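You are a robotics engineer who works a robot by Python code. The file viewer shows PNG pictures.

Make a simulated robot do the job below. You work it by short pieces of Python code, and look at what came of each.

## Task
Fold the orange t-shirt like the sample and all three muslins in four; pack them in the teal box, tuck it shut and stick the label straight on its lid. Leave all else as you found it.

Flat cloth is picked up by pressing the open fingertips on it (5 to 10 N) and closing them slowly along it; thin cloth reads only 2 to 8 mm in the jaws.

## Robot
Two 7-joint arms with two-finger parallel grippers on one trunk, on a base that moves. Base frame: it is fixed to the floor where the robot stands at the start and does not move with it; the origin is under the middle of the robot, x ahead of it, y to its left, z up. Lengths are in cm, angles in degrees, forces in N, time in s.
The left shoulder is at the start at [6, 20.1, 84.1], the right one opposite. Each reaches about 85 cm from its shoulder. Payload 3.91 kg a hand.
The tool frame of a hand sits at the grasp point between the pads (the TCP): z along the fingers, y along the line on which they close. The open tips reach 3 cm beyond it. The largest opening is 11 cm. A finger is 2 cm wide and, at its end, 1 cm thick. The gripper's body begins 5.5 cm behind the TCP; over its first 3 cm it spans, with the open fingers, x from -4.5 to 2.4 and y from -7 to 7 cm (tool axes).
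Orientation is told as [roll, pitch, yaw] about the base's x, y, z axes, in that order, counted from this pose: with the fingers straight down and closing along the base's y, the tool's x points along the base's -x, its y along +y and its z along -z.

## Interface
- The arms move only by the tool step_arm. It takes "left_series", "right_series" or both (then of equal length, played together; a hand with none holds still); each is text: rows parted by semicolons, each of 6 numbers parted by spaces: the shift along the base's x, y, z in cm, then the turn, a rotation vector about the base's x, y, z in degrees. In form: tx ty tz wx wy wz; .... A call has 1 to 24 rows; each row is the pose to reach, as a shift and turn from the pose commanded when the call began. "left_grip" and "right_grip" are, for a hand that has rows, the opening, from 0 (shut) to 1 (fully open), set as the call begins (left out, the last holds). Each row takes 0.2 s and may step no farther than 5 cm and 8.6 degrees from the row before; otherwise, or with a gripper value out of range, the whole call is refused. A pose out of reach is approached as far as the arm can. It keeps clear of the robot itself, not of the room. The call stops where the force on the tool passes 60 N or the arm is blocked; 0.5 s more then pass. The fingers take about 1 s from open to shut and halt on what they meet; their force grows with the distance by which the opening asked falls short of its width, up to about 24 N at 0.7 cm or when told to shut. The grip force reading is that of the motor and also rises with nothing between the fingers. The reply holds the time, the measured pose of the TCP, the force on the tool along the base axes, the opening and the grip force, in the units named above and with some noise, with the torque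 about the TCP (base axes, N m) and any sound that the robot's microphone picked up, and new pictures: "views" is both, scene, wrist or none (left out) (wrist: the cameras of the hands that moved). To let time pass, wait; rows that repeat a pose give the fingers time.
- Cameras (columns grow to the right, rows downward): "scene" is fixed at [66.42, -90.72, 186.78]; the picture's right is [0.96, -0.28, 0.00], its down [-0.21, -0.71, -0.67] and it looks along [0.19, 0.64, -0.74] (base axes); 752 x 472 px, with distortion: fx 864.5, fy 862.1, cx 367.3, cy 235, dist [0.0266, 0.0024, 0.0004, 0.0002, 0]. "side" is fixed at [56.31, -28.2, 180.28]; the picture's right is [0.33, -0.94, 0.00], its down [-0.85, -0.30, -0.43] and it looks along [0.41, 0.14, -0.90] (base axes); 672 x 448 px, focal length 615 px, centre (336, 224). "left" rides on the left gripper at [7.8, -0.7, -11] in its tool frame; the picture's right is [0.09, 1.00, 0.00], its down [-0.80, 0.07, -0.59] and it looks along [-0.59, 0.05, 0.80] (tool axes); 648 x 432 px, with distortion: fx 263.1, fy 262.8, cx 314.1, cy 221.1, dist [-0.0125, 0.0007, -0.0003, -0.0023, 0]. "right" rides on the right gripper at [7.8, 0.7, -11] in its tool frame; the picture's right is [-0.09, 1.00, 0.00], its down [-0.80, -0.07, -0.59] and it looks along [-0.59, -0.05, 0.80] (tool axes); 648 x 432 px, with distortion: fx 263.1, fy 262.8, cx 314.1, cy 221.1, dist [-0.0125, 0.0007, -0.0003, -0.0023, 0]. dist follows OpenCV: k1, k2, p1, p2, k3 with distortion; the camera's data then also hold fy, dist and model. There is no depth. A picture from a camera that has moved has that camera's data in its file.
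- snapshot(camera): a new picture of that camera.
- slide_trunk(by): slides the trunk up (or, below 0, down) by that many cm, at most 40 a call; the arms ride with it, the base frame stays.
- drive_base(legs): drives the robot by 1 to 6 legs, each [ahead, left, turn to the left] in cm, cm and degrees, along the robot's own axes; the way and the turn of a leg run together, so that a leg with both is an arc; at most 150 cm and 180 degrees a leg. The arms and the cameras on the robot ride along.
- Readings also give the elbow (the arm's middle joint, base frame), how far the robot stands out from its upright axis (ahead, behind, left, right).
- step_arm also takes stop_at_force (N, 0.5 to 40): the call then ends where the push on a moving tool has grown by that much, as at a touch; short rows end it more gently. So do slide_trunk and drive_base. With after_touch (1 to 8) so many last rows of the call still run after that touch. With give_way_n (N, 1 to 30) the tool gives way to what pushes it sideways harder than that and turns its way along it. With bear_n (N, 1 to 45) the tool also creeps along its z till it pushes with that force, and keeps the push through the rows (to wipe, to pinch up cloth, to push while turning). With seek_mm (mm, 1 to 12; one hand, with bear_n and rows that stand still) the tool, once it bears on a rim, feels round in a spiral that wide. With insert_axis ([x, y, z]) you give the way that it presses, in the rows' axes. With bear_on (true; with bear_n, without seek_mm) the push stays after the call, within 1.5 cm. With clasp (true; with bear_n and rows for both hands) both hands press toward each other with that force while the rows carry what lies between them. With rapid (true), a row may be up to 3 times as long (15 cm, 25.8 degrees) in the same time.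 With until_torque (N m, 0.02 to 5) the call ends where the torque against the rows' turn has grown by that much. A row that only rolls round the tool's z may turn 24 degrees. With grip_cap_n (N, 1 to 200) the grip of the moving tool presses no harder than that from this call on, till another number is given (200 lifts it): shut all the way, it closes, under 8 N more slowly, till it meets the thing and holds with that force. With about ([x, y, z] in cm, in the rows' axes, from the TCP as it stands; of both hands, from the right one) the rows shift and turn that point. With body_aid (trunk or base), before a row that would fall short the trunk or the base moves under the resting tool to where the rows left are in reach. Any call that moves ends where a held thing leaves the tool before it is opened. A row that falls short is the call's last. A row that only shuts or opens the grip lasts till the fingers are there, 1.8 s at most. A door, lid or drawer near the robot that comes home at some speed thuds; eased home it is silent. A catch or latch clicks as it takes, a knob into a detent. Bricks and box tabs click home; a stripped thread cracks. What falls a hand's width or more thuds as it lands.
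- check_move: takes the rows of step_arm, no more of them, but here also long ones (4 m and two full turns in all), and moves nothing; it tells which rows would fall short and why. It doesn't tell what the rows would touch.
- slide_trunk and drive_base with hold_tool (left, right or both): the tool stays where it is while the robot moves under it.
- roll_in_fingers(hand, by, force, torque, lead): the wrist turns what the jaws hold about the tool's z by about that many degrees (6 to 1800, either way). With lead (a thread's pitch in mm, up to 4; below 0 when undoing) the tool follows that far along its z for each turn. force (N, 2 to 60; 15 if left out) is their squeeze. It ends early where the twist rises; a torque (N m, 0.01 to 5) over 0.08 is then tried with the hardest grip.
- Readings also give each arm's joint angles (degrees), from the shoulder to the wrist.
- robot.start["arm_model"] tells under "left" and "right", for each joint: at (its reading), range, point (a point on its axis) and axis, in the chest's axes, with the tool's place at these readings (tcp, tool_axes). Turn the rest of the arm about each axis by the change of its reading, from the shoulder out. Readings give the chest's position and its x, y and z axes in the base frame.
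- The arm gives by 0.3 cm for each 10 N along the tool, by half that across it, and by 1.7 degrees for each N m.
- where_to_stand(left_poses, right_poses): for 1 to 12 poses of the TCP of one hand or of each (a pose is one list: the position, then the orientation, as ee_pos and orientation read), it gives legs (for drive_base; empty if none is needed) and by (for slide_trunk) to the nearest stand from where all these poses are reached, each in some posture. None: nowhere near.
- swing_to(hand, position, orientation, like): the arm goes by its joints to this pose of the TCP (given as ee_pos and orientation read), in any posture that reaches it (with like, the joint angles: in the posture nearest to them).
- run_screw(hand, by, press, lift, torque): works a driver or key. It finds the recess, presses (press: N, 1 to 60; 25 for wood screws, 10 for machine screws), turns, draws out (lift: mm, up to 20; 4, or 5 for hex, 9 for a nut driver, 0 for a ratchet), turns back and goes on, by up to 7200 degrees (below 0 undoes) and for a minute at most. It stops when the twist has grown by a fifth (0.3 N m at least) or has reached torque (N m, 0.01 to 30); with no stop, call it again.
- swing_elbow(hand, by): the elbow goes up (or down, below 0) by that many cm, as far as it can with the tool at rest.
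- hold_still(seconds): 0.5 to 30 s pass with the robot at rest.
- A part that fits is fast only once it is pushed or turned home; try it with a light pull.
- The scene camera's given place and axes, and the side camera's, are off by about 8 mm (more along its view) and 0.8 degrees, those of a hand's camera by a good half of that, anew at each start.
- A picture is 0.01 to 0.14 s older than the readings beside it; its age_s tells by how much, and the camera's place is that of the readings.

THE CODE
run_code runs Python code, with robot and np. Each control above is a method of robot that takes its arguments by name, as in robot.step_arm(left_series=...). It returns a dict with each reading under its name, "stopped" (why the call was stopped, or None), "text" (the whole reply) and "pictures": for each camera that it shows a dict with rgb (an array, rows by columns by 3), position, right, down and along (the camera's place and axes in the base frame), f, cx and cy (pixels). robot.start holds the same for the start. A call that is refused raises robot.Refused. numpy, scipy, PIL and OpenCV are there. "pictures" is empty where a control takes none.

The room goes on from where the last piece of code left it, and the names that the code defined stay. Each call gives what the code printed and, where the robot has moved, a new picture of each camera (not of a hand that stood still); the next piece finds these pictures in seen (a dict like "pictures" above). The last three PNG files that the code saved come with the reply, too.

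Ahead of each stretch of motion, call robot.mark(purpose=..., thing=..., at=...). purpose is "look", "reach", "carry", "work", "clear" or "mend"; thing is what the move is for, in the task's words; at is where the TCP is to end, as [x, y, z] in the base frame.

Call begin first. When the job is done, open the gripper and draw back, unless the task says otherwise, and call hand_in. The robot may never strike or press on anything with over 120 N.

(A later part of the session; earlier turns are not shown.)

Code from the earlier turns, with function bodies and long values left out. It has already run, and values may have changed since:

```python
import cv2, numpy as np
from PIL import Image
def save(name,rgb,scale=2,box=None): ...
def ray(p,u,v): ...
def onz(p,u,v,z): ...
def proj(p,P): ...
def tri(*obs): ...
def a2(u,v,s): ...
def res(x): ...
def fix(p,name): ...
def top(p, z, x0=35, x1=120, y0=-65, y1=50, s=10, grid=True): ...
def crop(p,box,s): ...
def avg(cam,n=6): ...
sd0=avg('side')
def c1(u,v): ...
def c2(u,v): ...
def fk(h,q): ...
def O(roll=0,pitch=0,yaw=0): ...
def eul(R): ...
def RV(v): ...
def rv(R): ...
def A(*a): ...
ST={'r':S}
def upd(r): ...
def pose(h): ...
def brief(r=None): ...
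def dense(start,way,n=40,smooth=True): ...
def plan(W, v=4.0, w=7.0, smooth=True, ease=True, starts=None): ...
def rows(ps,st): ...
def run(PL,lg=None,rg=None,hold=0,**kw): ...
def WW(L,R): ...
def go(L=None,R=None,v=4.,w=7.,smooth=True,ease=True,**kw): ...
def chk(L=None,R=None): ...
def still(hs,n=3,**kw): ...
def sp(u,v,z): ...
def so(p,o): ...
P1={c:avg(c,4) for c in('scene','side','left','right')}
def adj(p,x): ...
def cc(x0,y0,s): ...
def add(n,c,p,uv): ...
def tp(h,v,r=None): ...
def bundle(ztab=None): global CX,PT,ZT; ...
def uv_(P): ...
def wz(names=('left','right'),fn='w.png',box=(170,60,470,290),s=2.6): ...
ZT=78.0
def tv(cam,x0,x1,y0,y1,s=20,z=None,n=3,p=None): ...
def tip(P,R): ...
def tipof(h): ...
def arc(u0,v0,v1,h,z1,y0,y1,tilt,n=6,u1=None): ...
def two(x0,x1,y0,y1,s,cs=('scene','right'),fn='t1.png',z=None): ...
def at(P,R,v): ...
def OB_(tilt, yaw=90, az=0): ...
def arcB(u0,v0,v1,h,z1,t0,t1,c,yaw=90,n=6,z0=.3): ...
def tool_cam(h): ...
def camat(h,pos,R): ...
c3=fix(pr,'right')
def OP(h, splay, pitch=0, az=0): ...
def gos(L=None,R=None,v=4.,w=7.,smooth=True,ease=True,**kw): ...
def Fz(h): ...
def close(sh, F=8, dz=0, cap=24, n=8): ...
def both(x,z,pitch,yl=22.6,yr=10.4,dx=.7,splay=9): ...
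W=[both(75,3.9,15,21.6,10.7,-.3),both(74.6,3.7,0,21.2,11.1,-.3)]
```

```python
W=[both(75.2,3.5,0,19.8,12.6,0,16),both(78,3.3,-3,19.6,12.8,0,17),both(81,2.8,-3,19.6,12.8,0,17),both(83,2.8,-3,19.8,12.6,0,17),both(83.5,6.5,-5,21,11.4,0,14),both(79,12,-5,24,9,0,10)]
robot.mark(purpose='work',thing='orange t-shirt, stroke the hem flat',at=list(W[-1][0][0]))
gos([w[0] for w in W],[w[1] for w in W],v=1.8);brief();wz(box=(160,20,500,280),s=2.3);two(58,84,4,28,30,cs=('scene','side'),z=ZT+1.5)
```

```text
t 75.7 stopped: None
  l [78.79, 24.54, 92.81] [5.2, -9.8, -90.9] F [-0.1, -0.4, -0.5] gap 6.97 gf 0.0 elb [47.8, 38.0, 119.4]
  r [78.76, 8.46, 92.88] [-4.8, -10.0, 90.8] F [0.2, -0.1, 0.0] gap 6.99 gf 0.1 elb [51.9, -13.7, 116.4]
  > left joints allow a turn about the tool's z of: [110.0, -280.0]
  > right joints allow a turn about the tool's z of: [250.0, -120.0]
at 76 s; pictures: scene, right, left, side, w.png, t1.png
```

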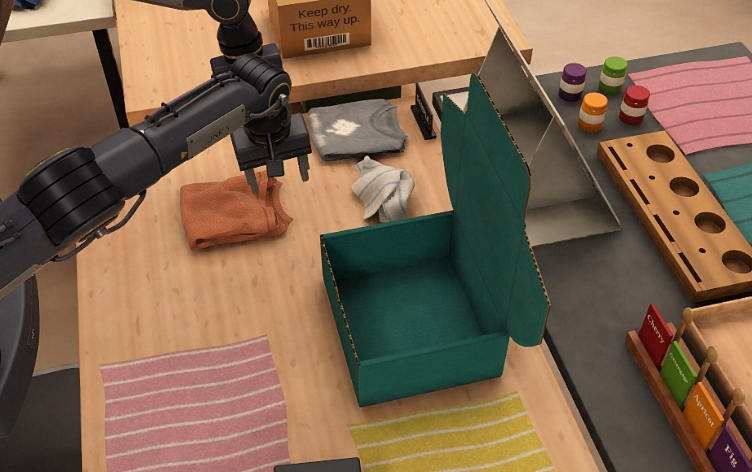

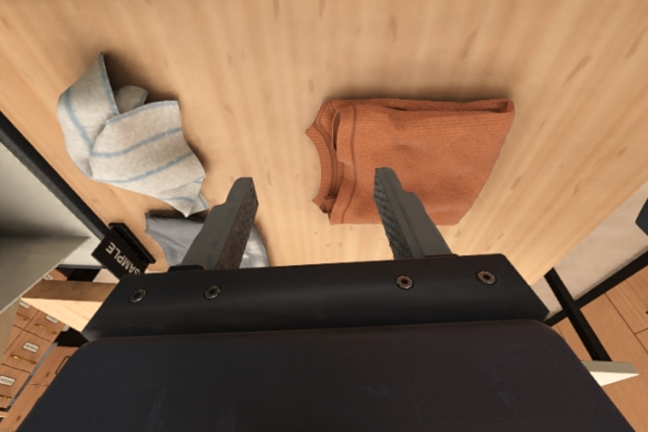

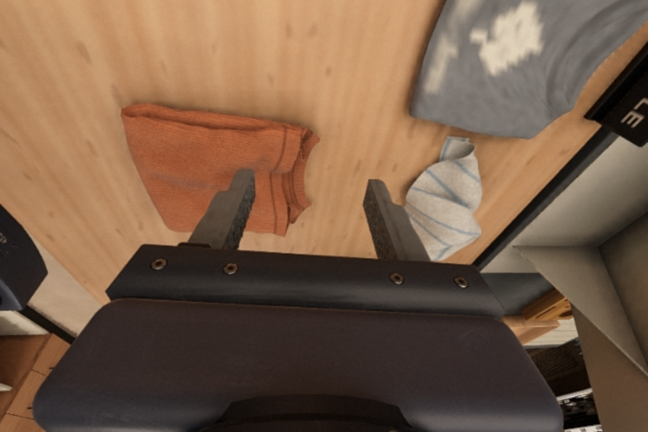

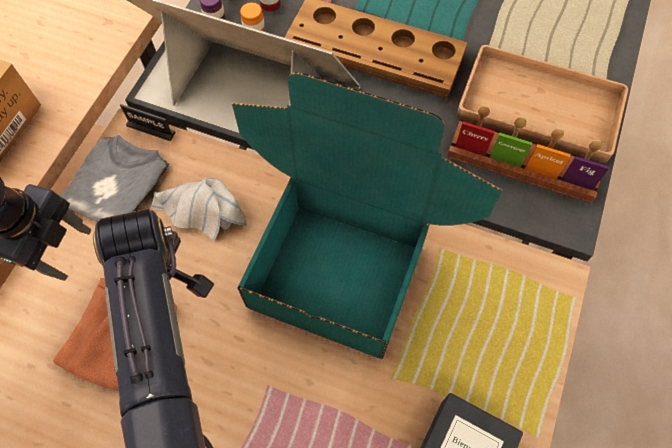

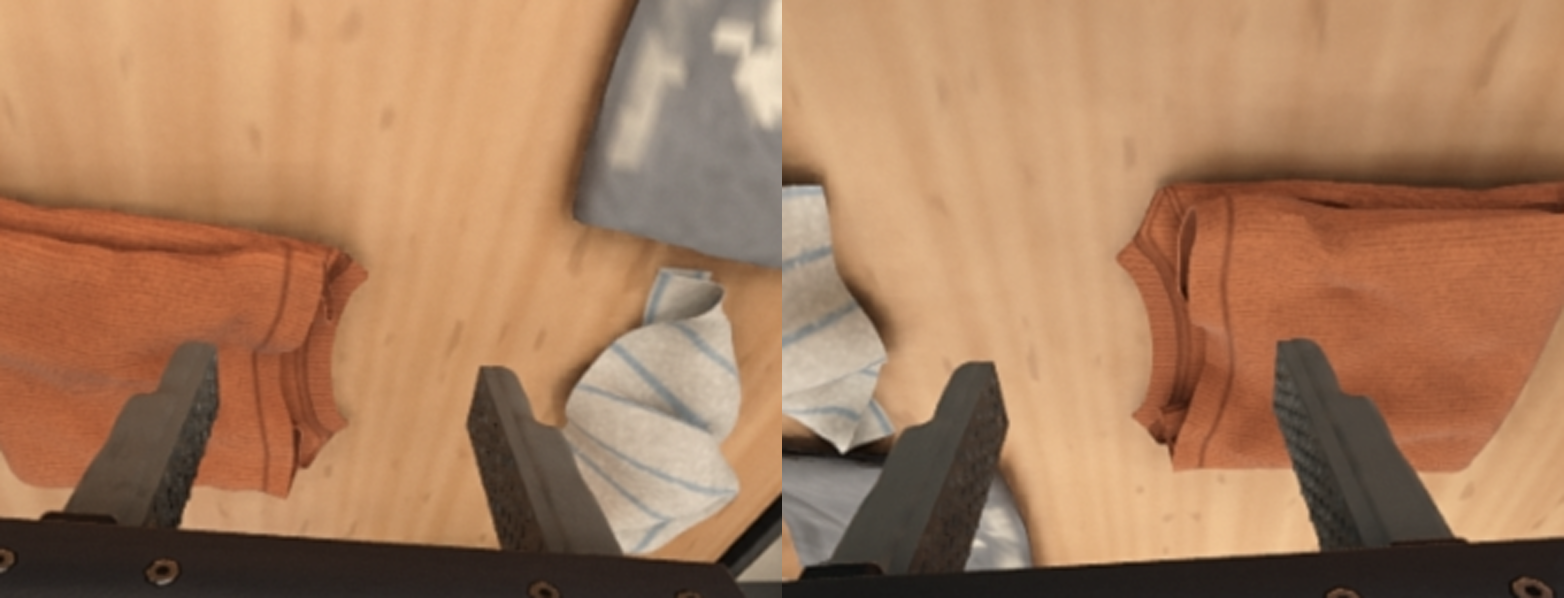

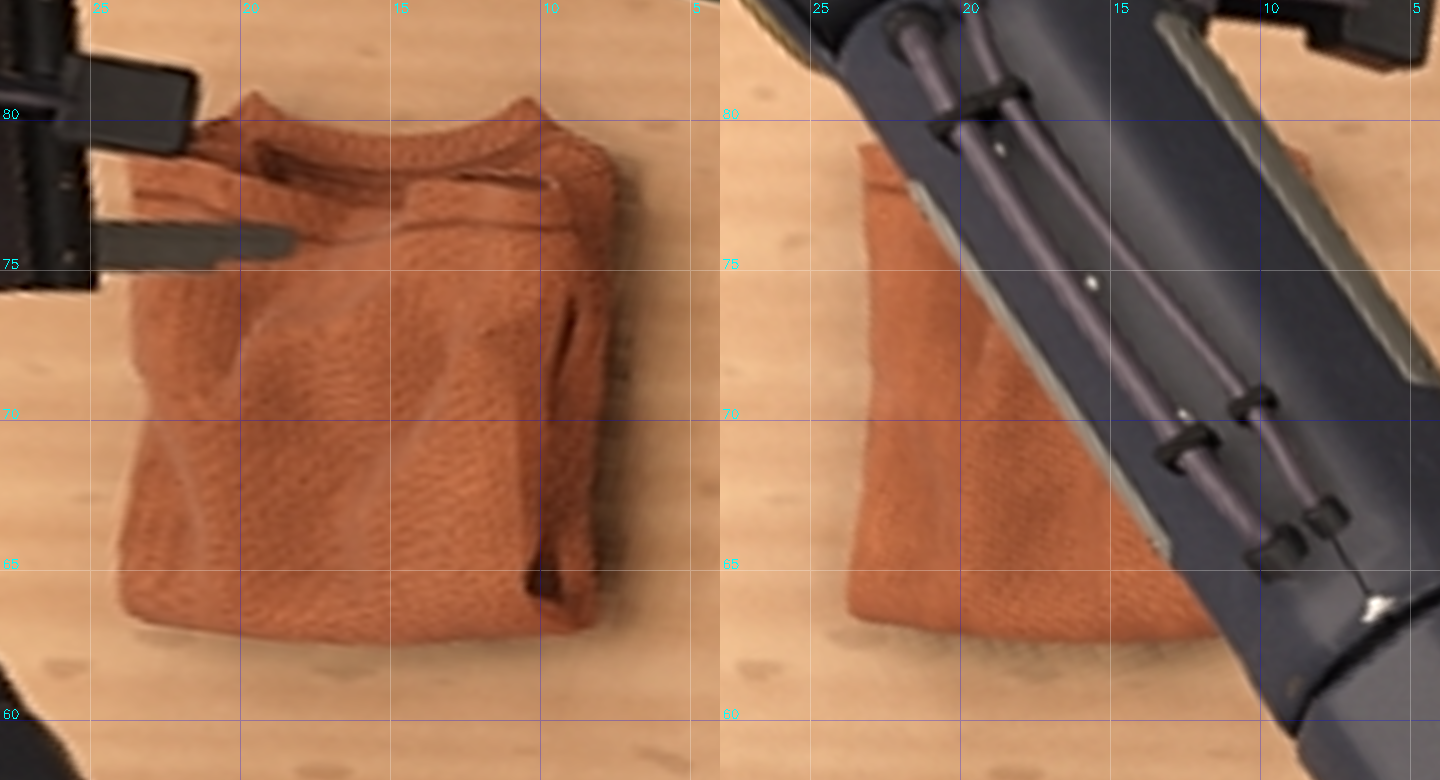

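```python
PW={c:avg(c,6) for c in('scene','side','left','right')}
Image.fromarray(crop(PW['right'],(45,40,225,230),6)).save('c1.png')
Image.fromarray(crop(PW['left'],(385,120,505,275),7)).save('c2.png')
```

```text
at 76 s; pictures: c1.png, c2.png
```

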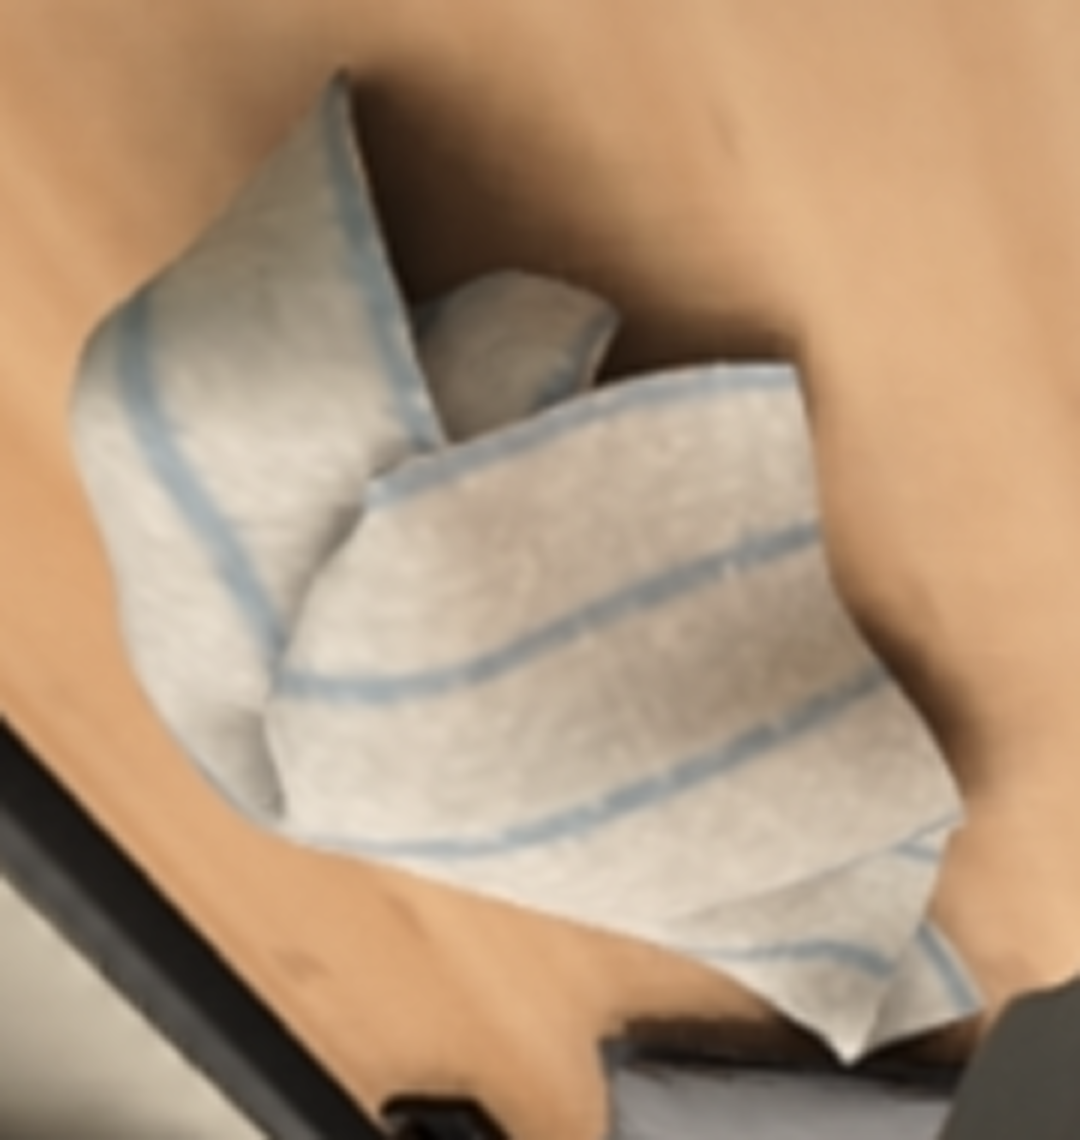

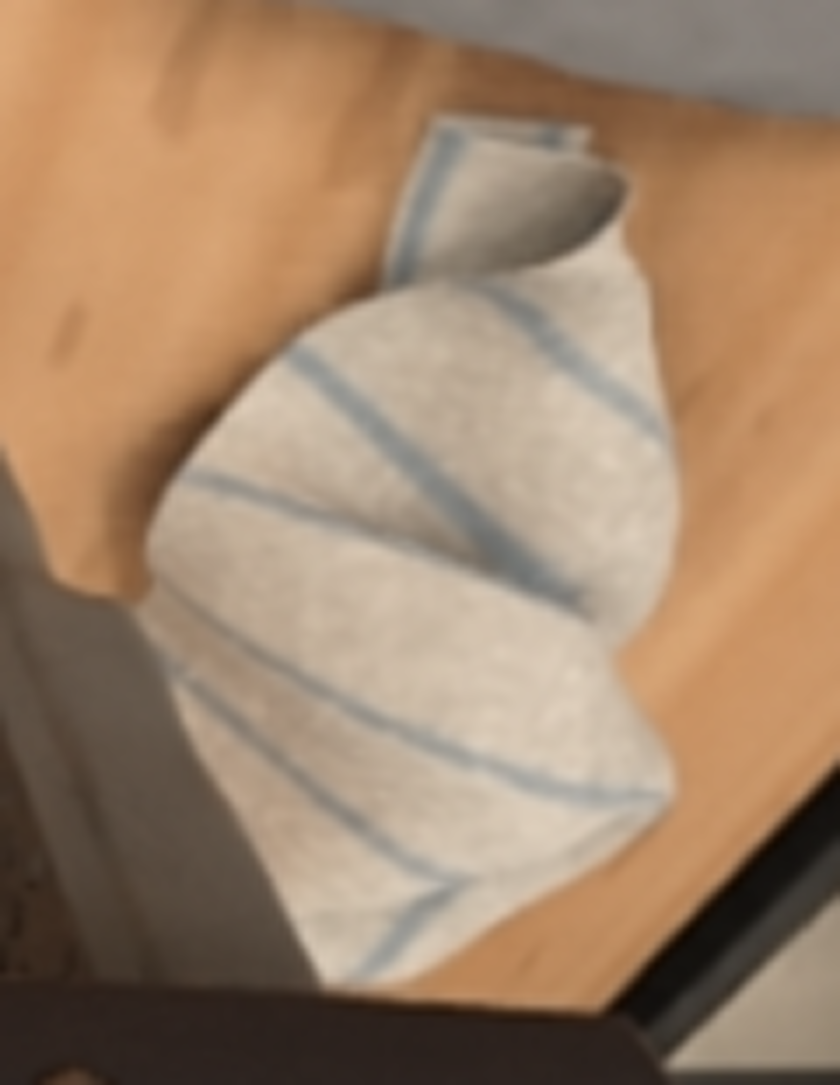

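```python
cA=camat('right',(49.78,27.07,82.46),O(0,-.2,-2.1));cB=camat('right',(49.69,11.09,85.31),O(-4.7,-.3,.1));cC=camat('right',(49.38,14.42,85.61),O(6,0,-2.2))
print('screwL',tri((cA,149,29),(cC,181,27),(cB,263,19)));print('screwR',tri((cA,298,5),(cC,329,4),(cB,400,0)))
for z in(10,15,20,25): print(z,'side',onz(c3,410,104,z),'front',onz(cC,250,43,z))
R1c=fix(P1['right'],'right');f=cc(90,0,2.8)
for n,uv in {'labNR':(53,515),'labNL':(208,525),'labFR':(122,686),'topNR':(40,560),'topFR':(104,712),'paperL':(243,570)}.items(): print(n,onz(R1c,*f(*uv),84.8))
print('botNR',onz(R1c,*f(115,503),ZT))
SDc=fix(sd0,'side')
for n,uv in {'labFL':(1003,913),'labFR':(1108,972),'topFL':(992,867),'topFR':(1149,950)}.items(): print(n,onz(SDc,*a2(*uv,2.2),84.8))
print('labFR',tri((R1c,*f(122,686)),(SDc,*a2(1108,972,2.2))),'topFR',tri((R1c,*f(104,712)),(SDc,*a2(1149,950,2.2))))
Image.fromarray(top(R1c,ZT+.15,42,84,-58,-4,22)).save('t1.png')
```

```text
screwL (array([39.52, -3.44, 32.14]), [0.56, 1.1, 1.18])
screwR (array([38.89, 25.07, 24.57]), [0.3, 0.38, 0.63])
10 side [ 19.07 -19.48  10.  ] front [43.72  5.48 10.  ]
15 side [ 20.74 -17.57  15.  ] front [43.61  5.99 15.  ]
20 side [ 22.41 -15.66  20.  ] front [43.49  6.49 20.  ]
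25 side [ 24.09 -13.76  25.  ] front [43.38  7.   25.  ]
labNR [ 63.45 -46.33  84.8 ]
labNL [ 64.66 -38.63  84.8 ]
labFR [ 75.   -48.53  84.8 ]
topNR [ 65.99 -48.51  84.8 ]
topFR [ 77.01 -50.73  84.8 ]
paperL [ 67.48 -37.91  84.8 ]
botNR [ 66.2  -48.44  77.94]
labFL [ 75.87 -40.4   84.8 ]
labFR [ 74.45 -47.99  84.8 ]
topFL [ 78.61 -38.92  84.8 ]
topFR [ 76.74 -50.3   84.8 ]
labFR (array([ 74.35, -47.81,  85.56]), [0.05, 0.05]) topFR (array([ 76.62, -50.21,  85.27]), [0.03, 0.03])
at 76 s; pictures: t1.png
```

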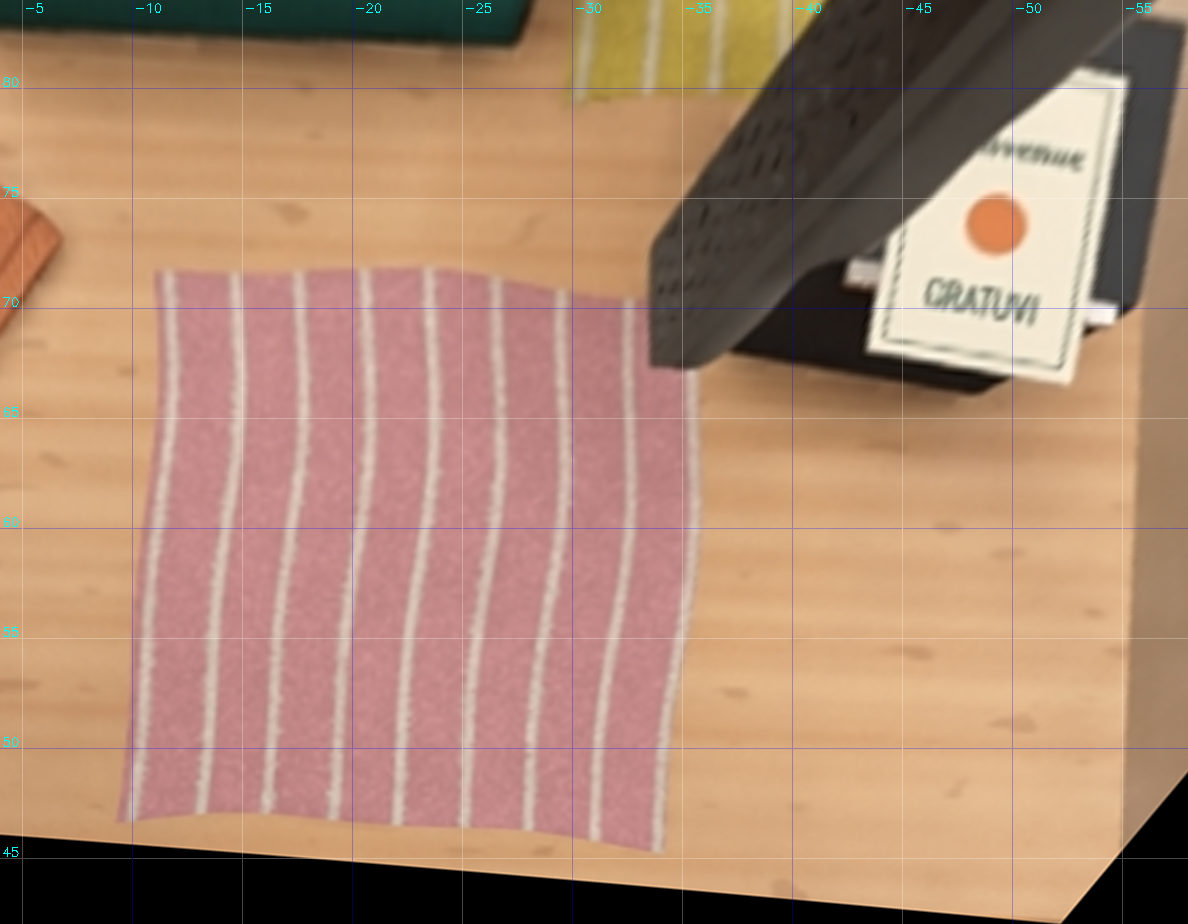

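```python
g=2.4;pl_=A(47.5,-11.2);pr_=A(46.3,-32.35);Rk=O(yaw=-3)
robot.mark(purpose='reach',thing='pink muslin, near corners',at=[*pl_,82.3])
dy=31.4
gos([(A(*(pl_+A(2,dy)),89),Rk)],[(A(*(pr_+A(2,dy)),89),Rk)],lg=g,rg=g,w=8.2)
upd(robot.drive_base(legs=[[0,-dy,0]]));brief();print(ST['r']['robot x, y, heading'])
gos([(A(*pl_,82.3),Rk)],[(A(*pr_,82.3),Rk)]);brief()
two(42,56,-38,-6,24,cs=('left','right'),z=ZT+.15)
```

```text
t 81.0 stopped: None
  l [49.56, -10.73, 89.03] [-0.1, 0.0, -2.7] F [-0.3, -0.1, -0.2] gap 2.39 gf 0.1 elb [31.3, 6.5, 128.3]
  r [48.45, -31.87, 88.99] [-0.1, 0.1, -2.8] F [0.1, -0.3, -0.2] gap 2.39 gf 0.0 elb [31.7, -50.7, 128.0]
[19.09, -21.52, 0.6]
t 82.5 stopped: None
  l [47.48, -11.25, 82.33] [-0.1, 0.1, -3.2] F [-0.1, 0.0, -0.1] gap 2.39 gf 0.0 elb [35.7, 3.5, 127.8]
  r [46.26, -32.33, 82.34] [-0.1, 0.0, -2.8] F [0.1, -0.4, 0.3] gap 2.39 gf 0.0 elb [35.8, -48.6, 127.4]
  > left joints allow a turn about the tool's z of: [260.0, -220.0]
  > right joints allow a turn about the tool's z of: [210.0, -270.0]
at 83 s; pictures: scene, right, left, side, t1.png
```

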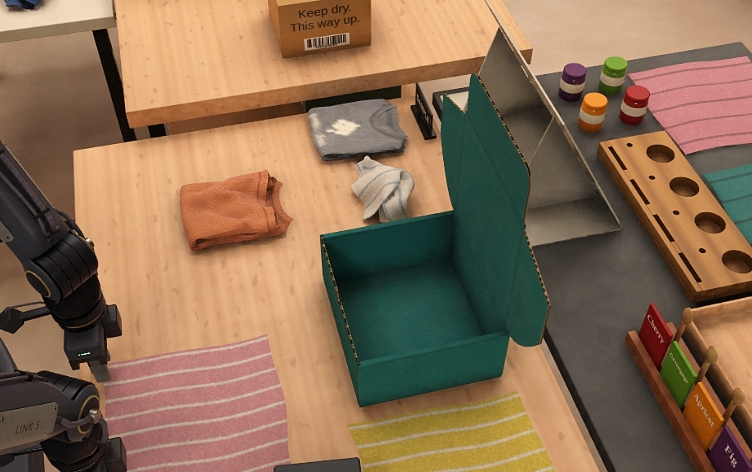

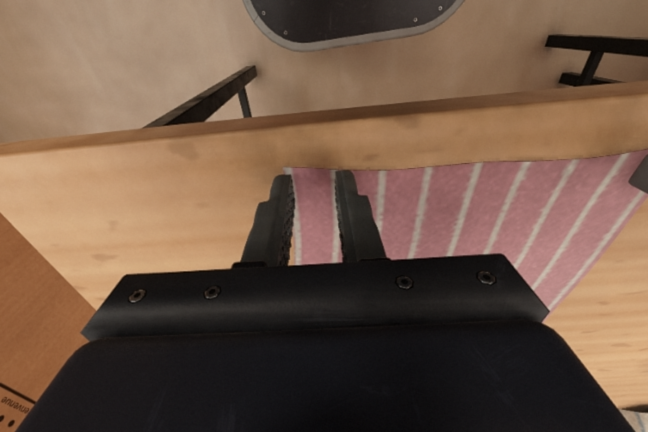

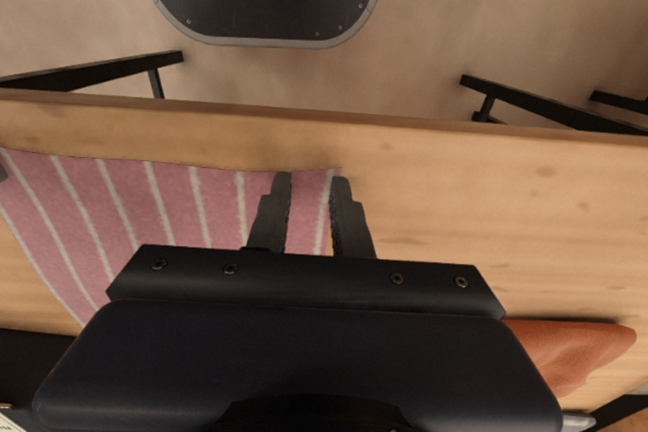

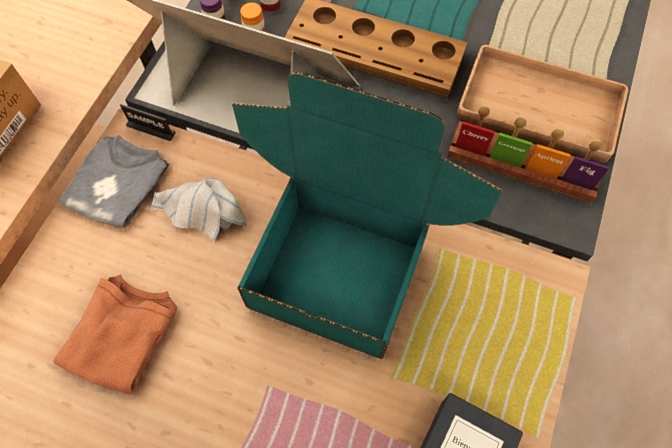

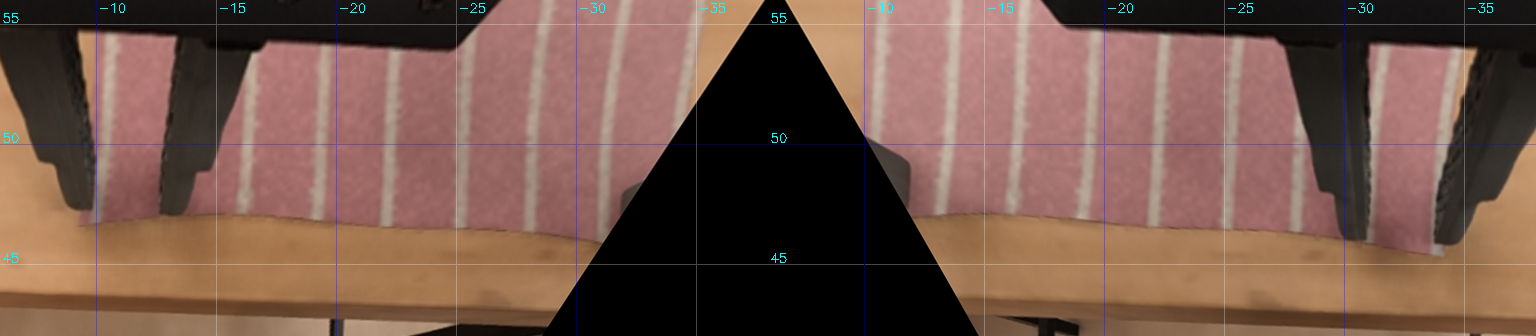

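```python
pl_+=A(.2,0);pr_+=A(.25,.1)
robot.mark(purpose='reach',thing='pink muslin, near corners',at=[*pl_,81.1])
go([(A(*pl_,81.4),Rk),(A(*pl_,80.92),Rk)],[(A(*pr_,81.4),Rk),(A(*pr_,80.92),Rk)],v=.7,hold=2);brief()
close({'left':(-.05,-1.0),'right':(.05,1.0)},F=7);brief();wz()
```

```text
t 83.8 stopped: None
  l [47.68, -11.15, 81.13] [-0.1, 0.0, -3.1] F [0.7, 0.1, 2.3] gap 2.39 gf 0.0 elb [36.8, 2.8, 127.5]
  r [46.58, -32.14, 81.13] [-0.1, -0.1, -3.3] F [0.6, -0.8, 6.0] gap 2.39 gf 0.0 elb [37.3, -47.7, 127.1]
  > left joints allow a turn about the tool's z of: [260.0, -220.0]
  > right joints allow a turn about the tool's z of: [210.0, -270.0]
t 85.5 stopped: None
  l [47.69, -12.08, 81.13] [0.1, -0.3, -2.7] F [0.4, 2.1, 9.5] gap 0.66 gf 2.3 elb [37.1, 2.1, 127.4]
  r [46.65, -31.22, 81.13] [-0.2, -0.3, -3.4] F [-0.6, -1.8, 11.0] gap 0.95 gf 24.0 elb [37.7, -47.1, 127.0]
  > left joints allow a turn about the tool's z of: [260.0, -210.0]
  > right joints allow a turn about the tool's z of: [210.0, -270.0]
at 86 s; pictures: scene, right, left, side, w.png
```

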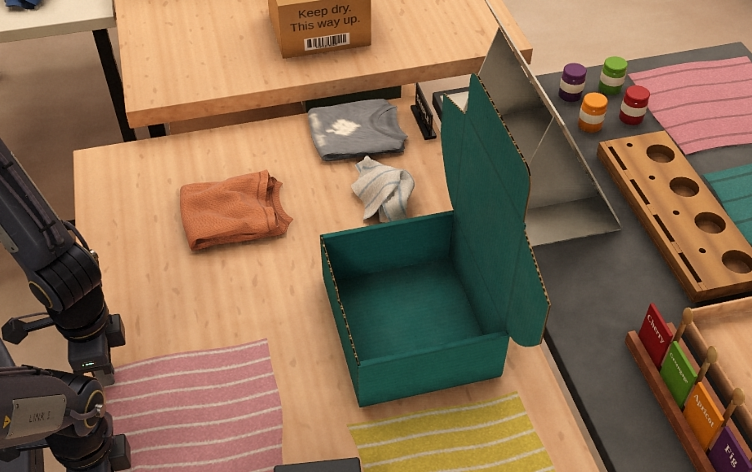

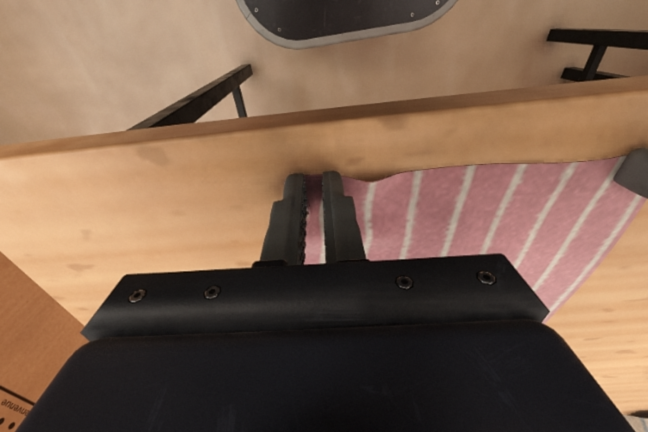

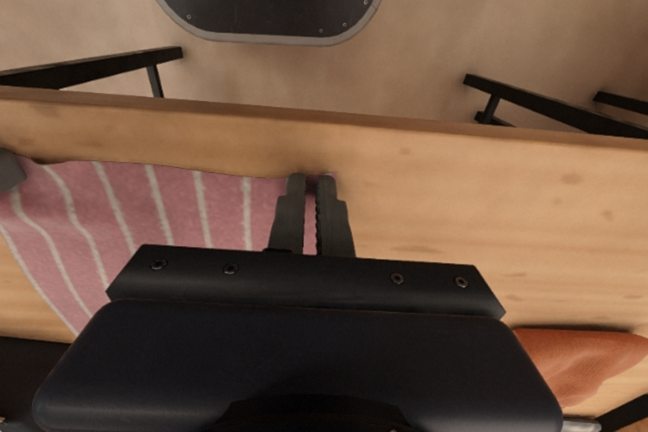

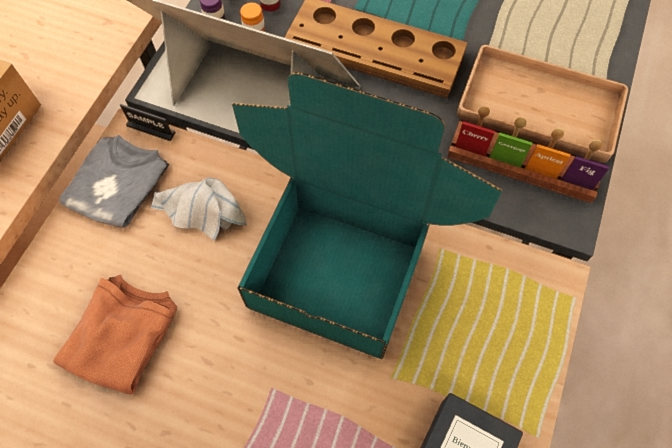

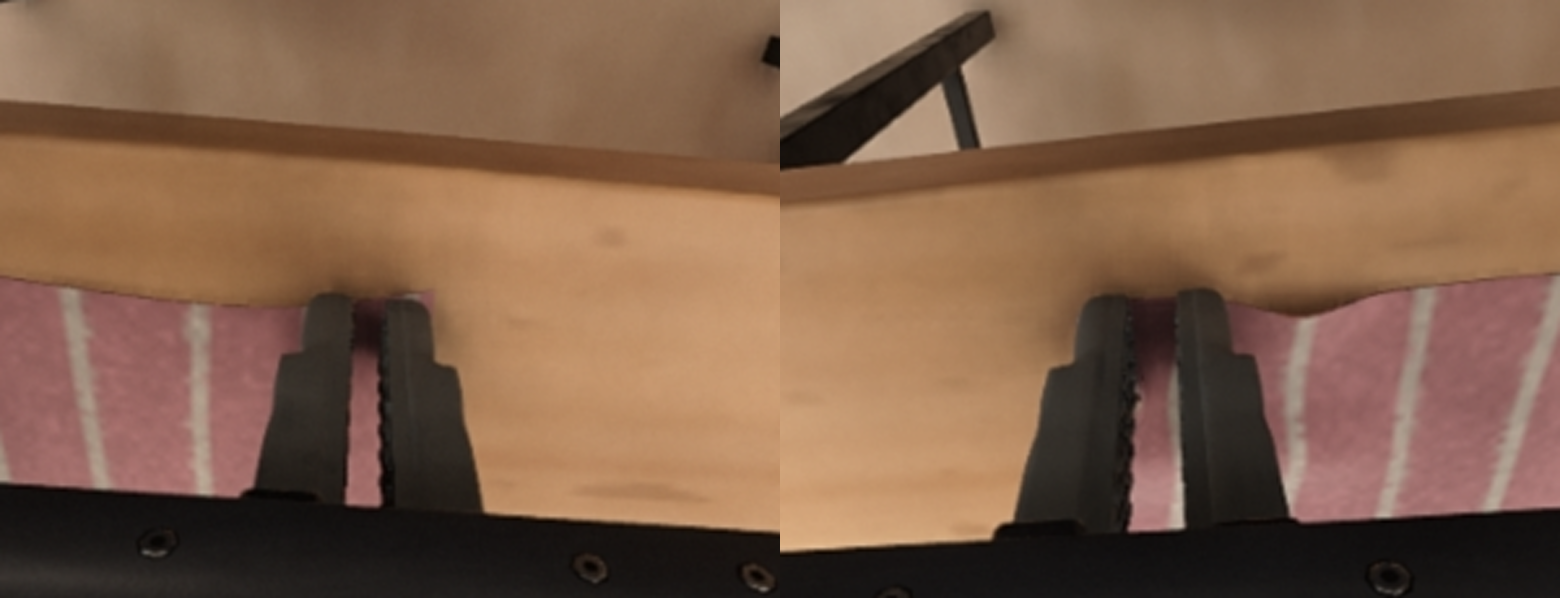

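```python
pL,RL=pose('left');pR,RR=pose('right')
robot.mark(purpose='work',thing='pink muslin, lift by its near corners',at=list(pL+A(.5,0,3)))
go([(pL+A(.5,0,3),RL)],[(pR+A(.5,0,3),RR)],v=1,lg=0,rg=0,grip_cap_n=200);brief();wz(box=(210,110,410,260),s=3.8)
```

```text
t 87.6 stopped: None
  l [48.14, -12.05, 83.68] [0.1, -0.2, -2.7] F [-0.1, -0.1, -0.4] gap 0.0 gf 11.1 elb [35.1, 3.6, 127.9]
  r [47.17, -31.16, 83.87] [-0.1, -0.1, -3.4] F [0.0, -0.1, 0.0] gap 0.2 gf 6.7 elb [35.4, -48.6, 127.5]
  > left joints allow a turn about the tool's z of: [260.0, -210.0]
  > right joints allow a turn about the tool's z of: [180.0, -270.0]
at 88 s; pictures: scene, right, left, side, w.png
```

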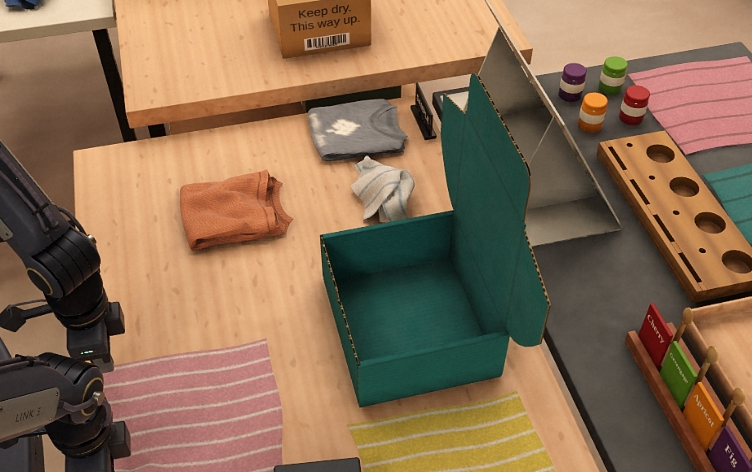

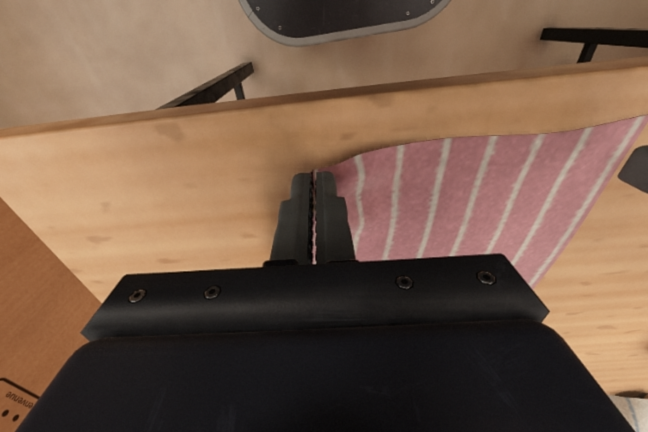

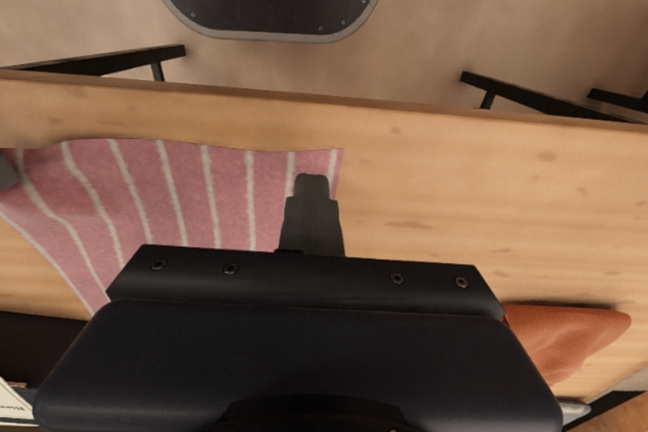

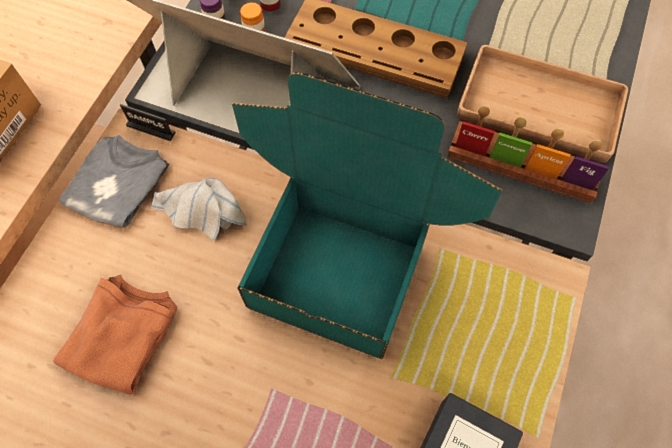

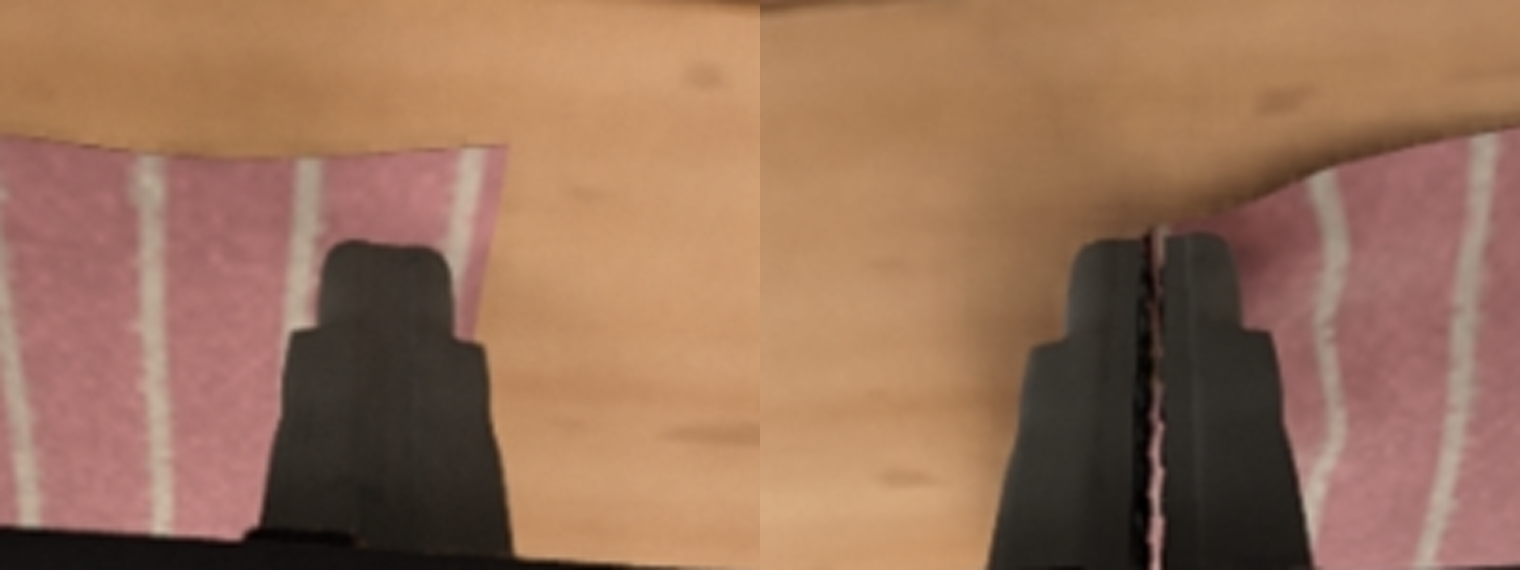

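```python
Lc=fix(avg('left',2),'left');cn=onz(Lc,*cc(210,110,3.8)(508,145),ZT+.15);print(cn)
g=4.0;pl_=A(cn[0]+1.25,cn[1]-.9-g/2)
robot.mark(purpose='mend',thing='pink muslin, near left corner',at=[*pl_,81.1])
go(L=[(A(*pl_,82.2),Rk),(A(*pl_,81.4),Rk),(A(*pl_,80.85),Rk)],lg=g,v=.7,hold=2);brief()
close({'left':(-.05,-1.6)},F=7,n=9);brief();wz(('left',),box=(210,110,410,260),s=3.8)
```

```text
[46.48 -9.92 78.09]
t 89.3 stopped: None
  l [47.7, -12.88, 81.13] [0.0, -0.1, -3.2] F [-1.8, 0.9, 8.3] gap 4.0 gf 0.1 elb [37.4, 1.6, 127.4]
  r [47.16, -31.16, 83.84] [-0.1, -0.1, -3.4] F [0.2, -0.1, 0.3] gap 0.2 gf 6.6 elb [35.5, -48.5, 127.5]
  > left joints allow a turn about the tool's z of: [260.0, -210.0]
t 91.2 stopped: None
  l [47.71, -14.41, 81.13] [0.1, -0.2, -3.1] F [-0.6, 1.7, 7.9] gap 0.24 gf 5.3 elb [37.8, 0.5, 127.3]
  r [47.17, -31.16, 83.85] [-0.1, -0.1, -3.4] F [0.3, 0.0, 0.2] gap 0.2 gf 6.7 elb [35.5, -48.6, 127.5]
  > left joints allow a turn about the tool's z of: [260.0, -210.0]
at 91 s; pictures: scene, left, side, w.png
```

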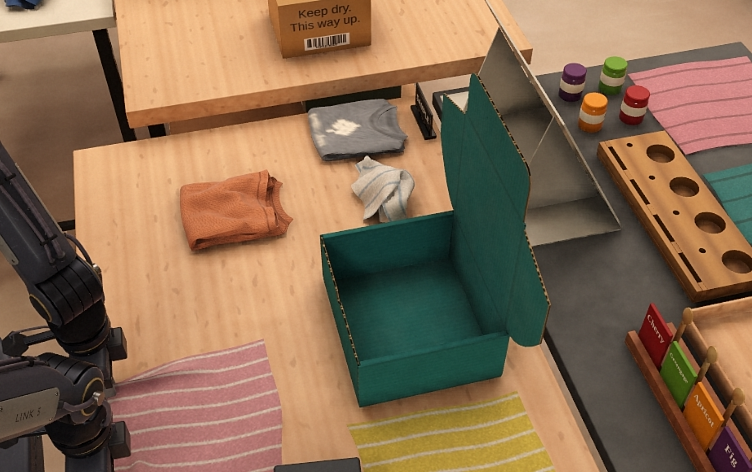

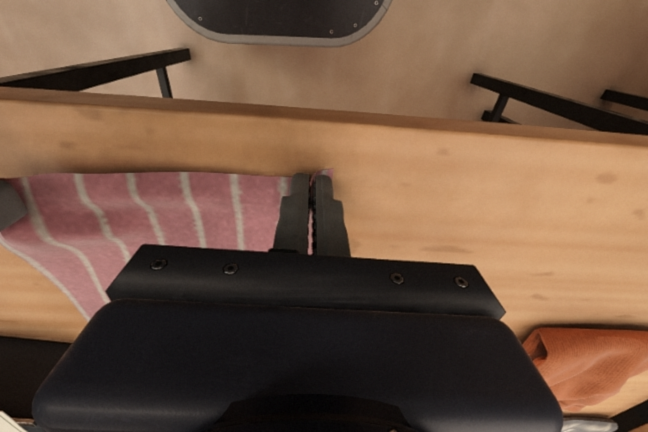

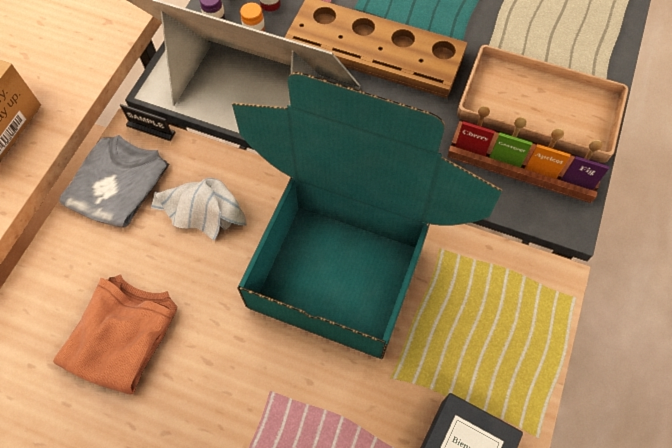

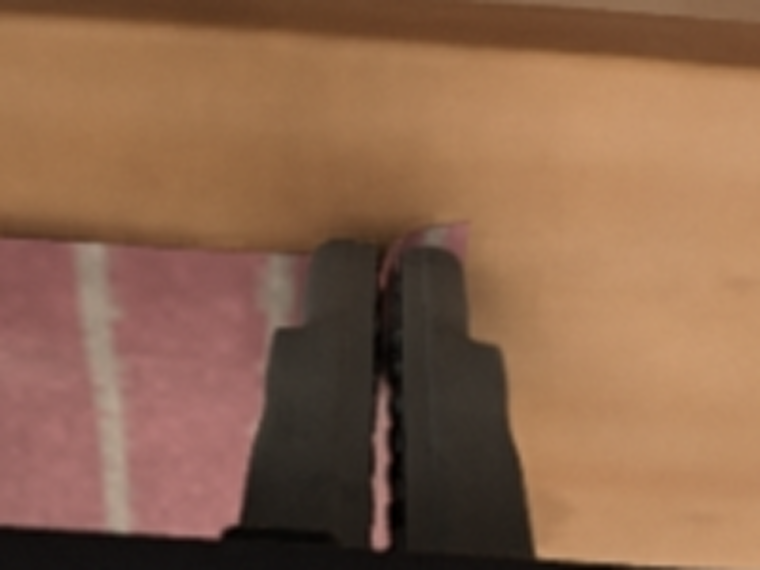

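```python
def bm(x,z,yc,sep=17.,pitch=0,az=-2.):
    R=RV((0,0,az))@O(pitch=pitch);d=RV((0,0,az))@A(0,sep/2,0)
    return tip(A(x,yc,ZT+z)+d,R),tip(A(x,yc,ZT+z)-d,R)
def go2(W,**kw): return gos([w[0] for w in W],[w[1] for w in W],**kw)
W=[bm(48,5,-22.8),bm(48.5,15,-23),bm(47,25.5,-25)]
robot.mark(purpose='work',thing='pink muslin, fold in half',at=list(W[-1][0][0]))
go2(W,v=3);brief()
Image.fromarray(np.hstack([crop(avg('scene',3),(40,230,240,472),4),np.pad(crop(avg('right',3),(200,20,520,280),3),((0,188),(0,0),(0,0)))])).save('c1.png')
```

```text
t 93.7 stopped: None
  l [47.21, -16.55, 106.26] [-0.1, 0.2, -2.3] F [0.0, -0.3, -0.5] gap 0.24 gf 4.9 elb [27.7, 7.8, 128.5]
  r [46.64, -33.6, 106.45] [0.2, 0.0, -1.8] F [0.1, 0.0, 0.0] gap 0.2 gf 6.5 elb [23.1, -54.2, 127.4]
  > left joints allow a turn about the tool's z of: [220.0, -120.0]
  > right joints allow a turn about the tool's z of: [130.0, -210.0]
at 96 s; pictures: scene, right, left, side, c1.png
```

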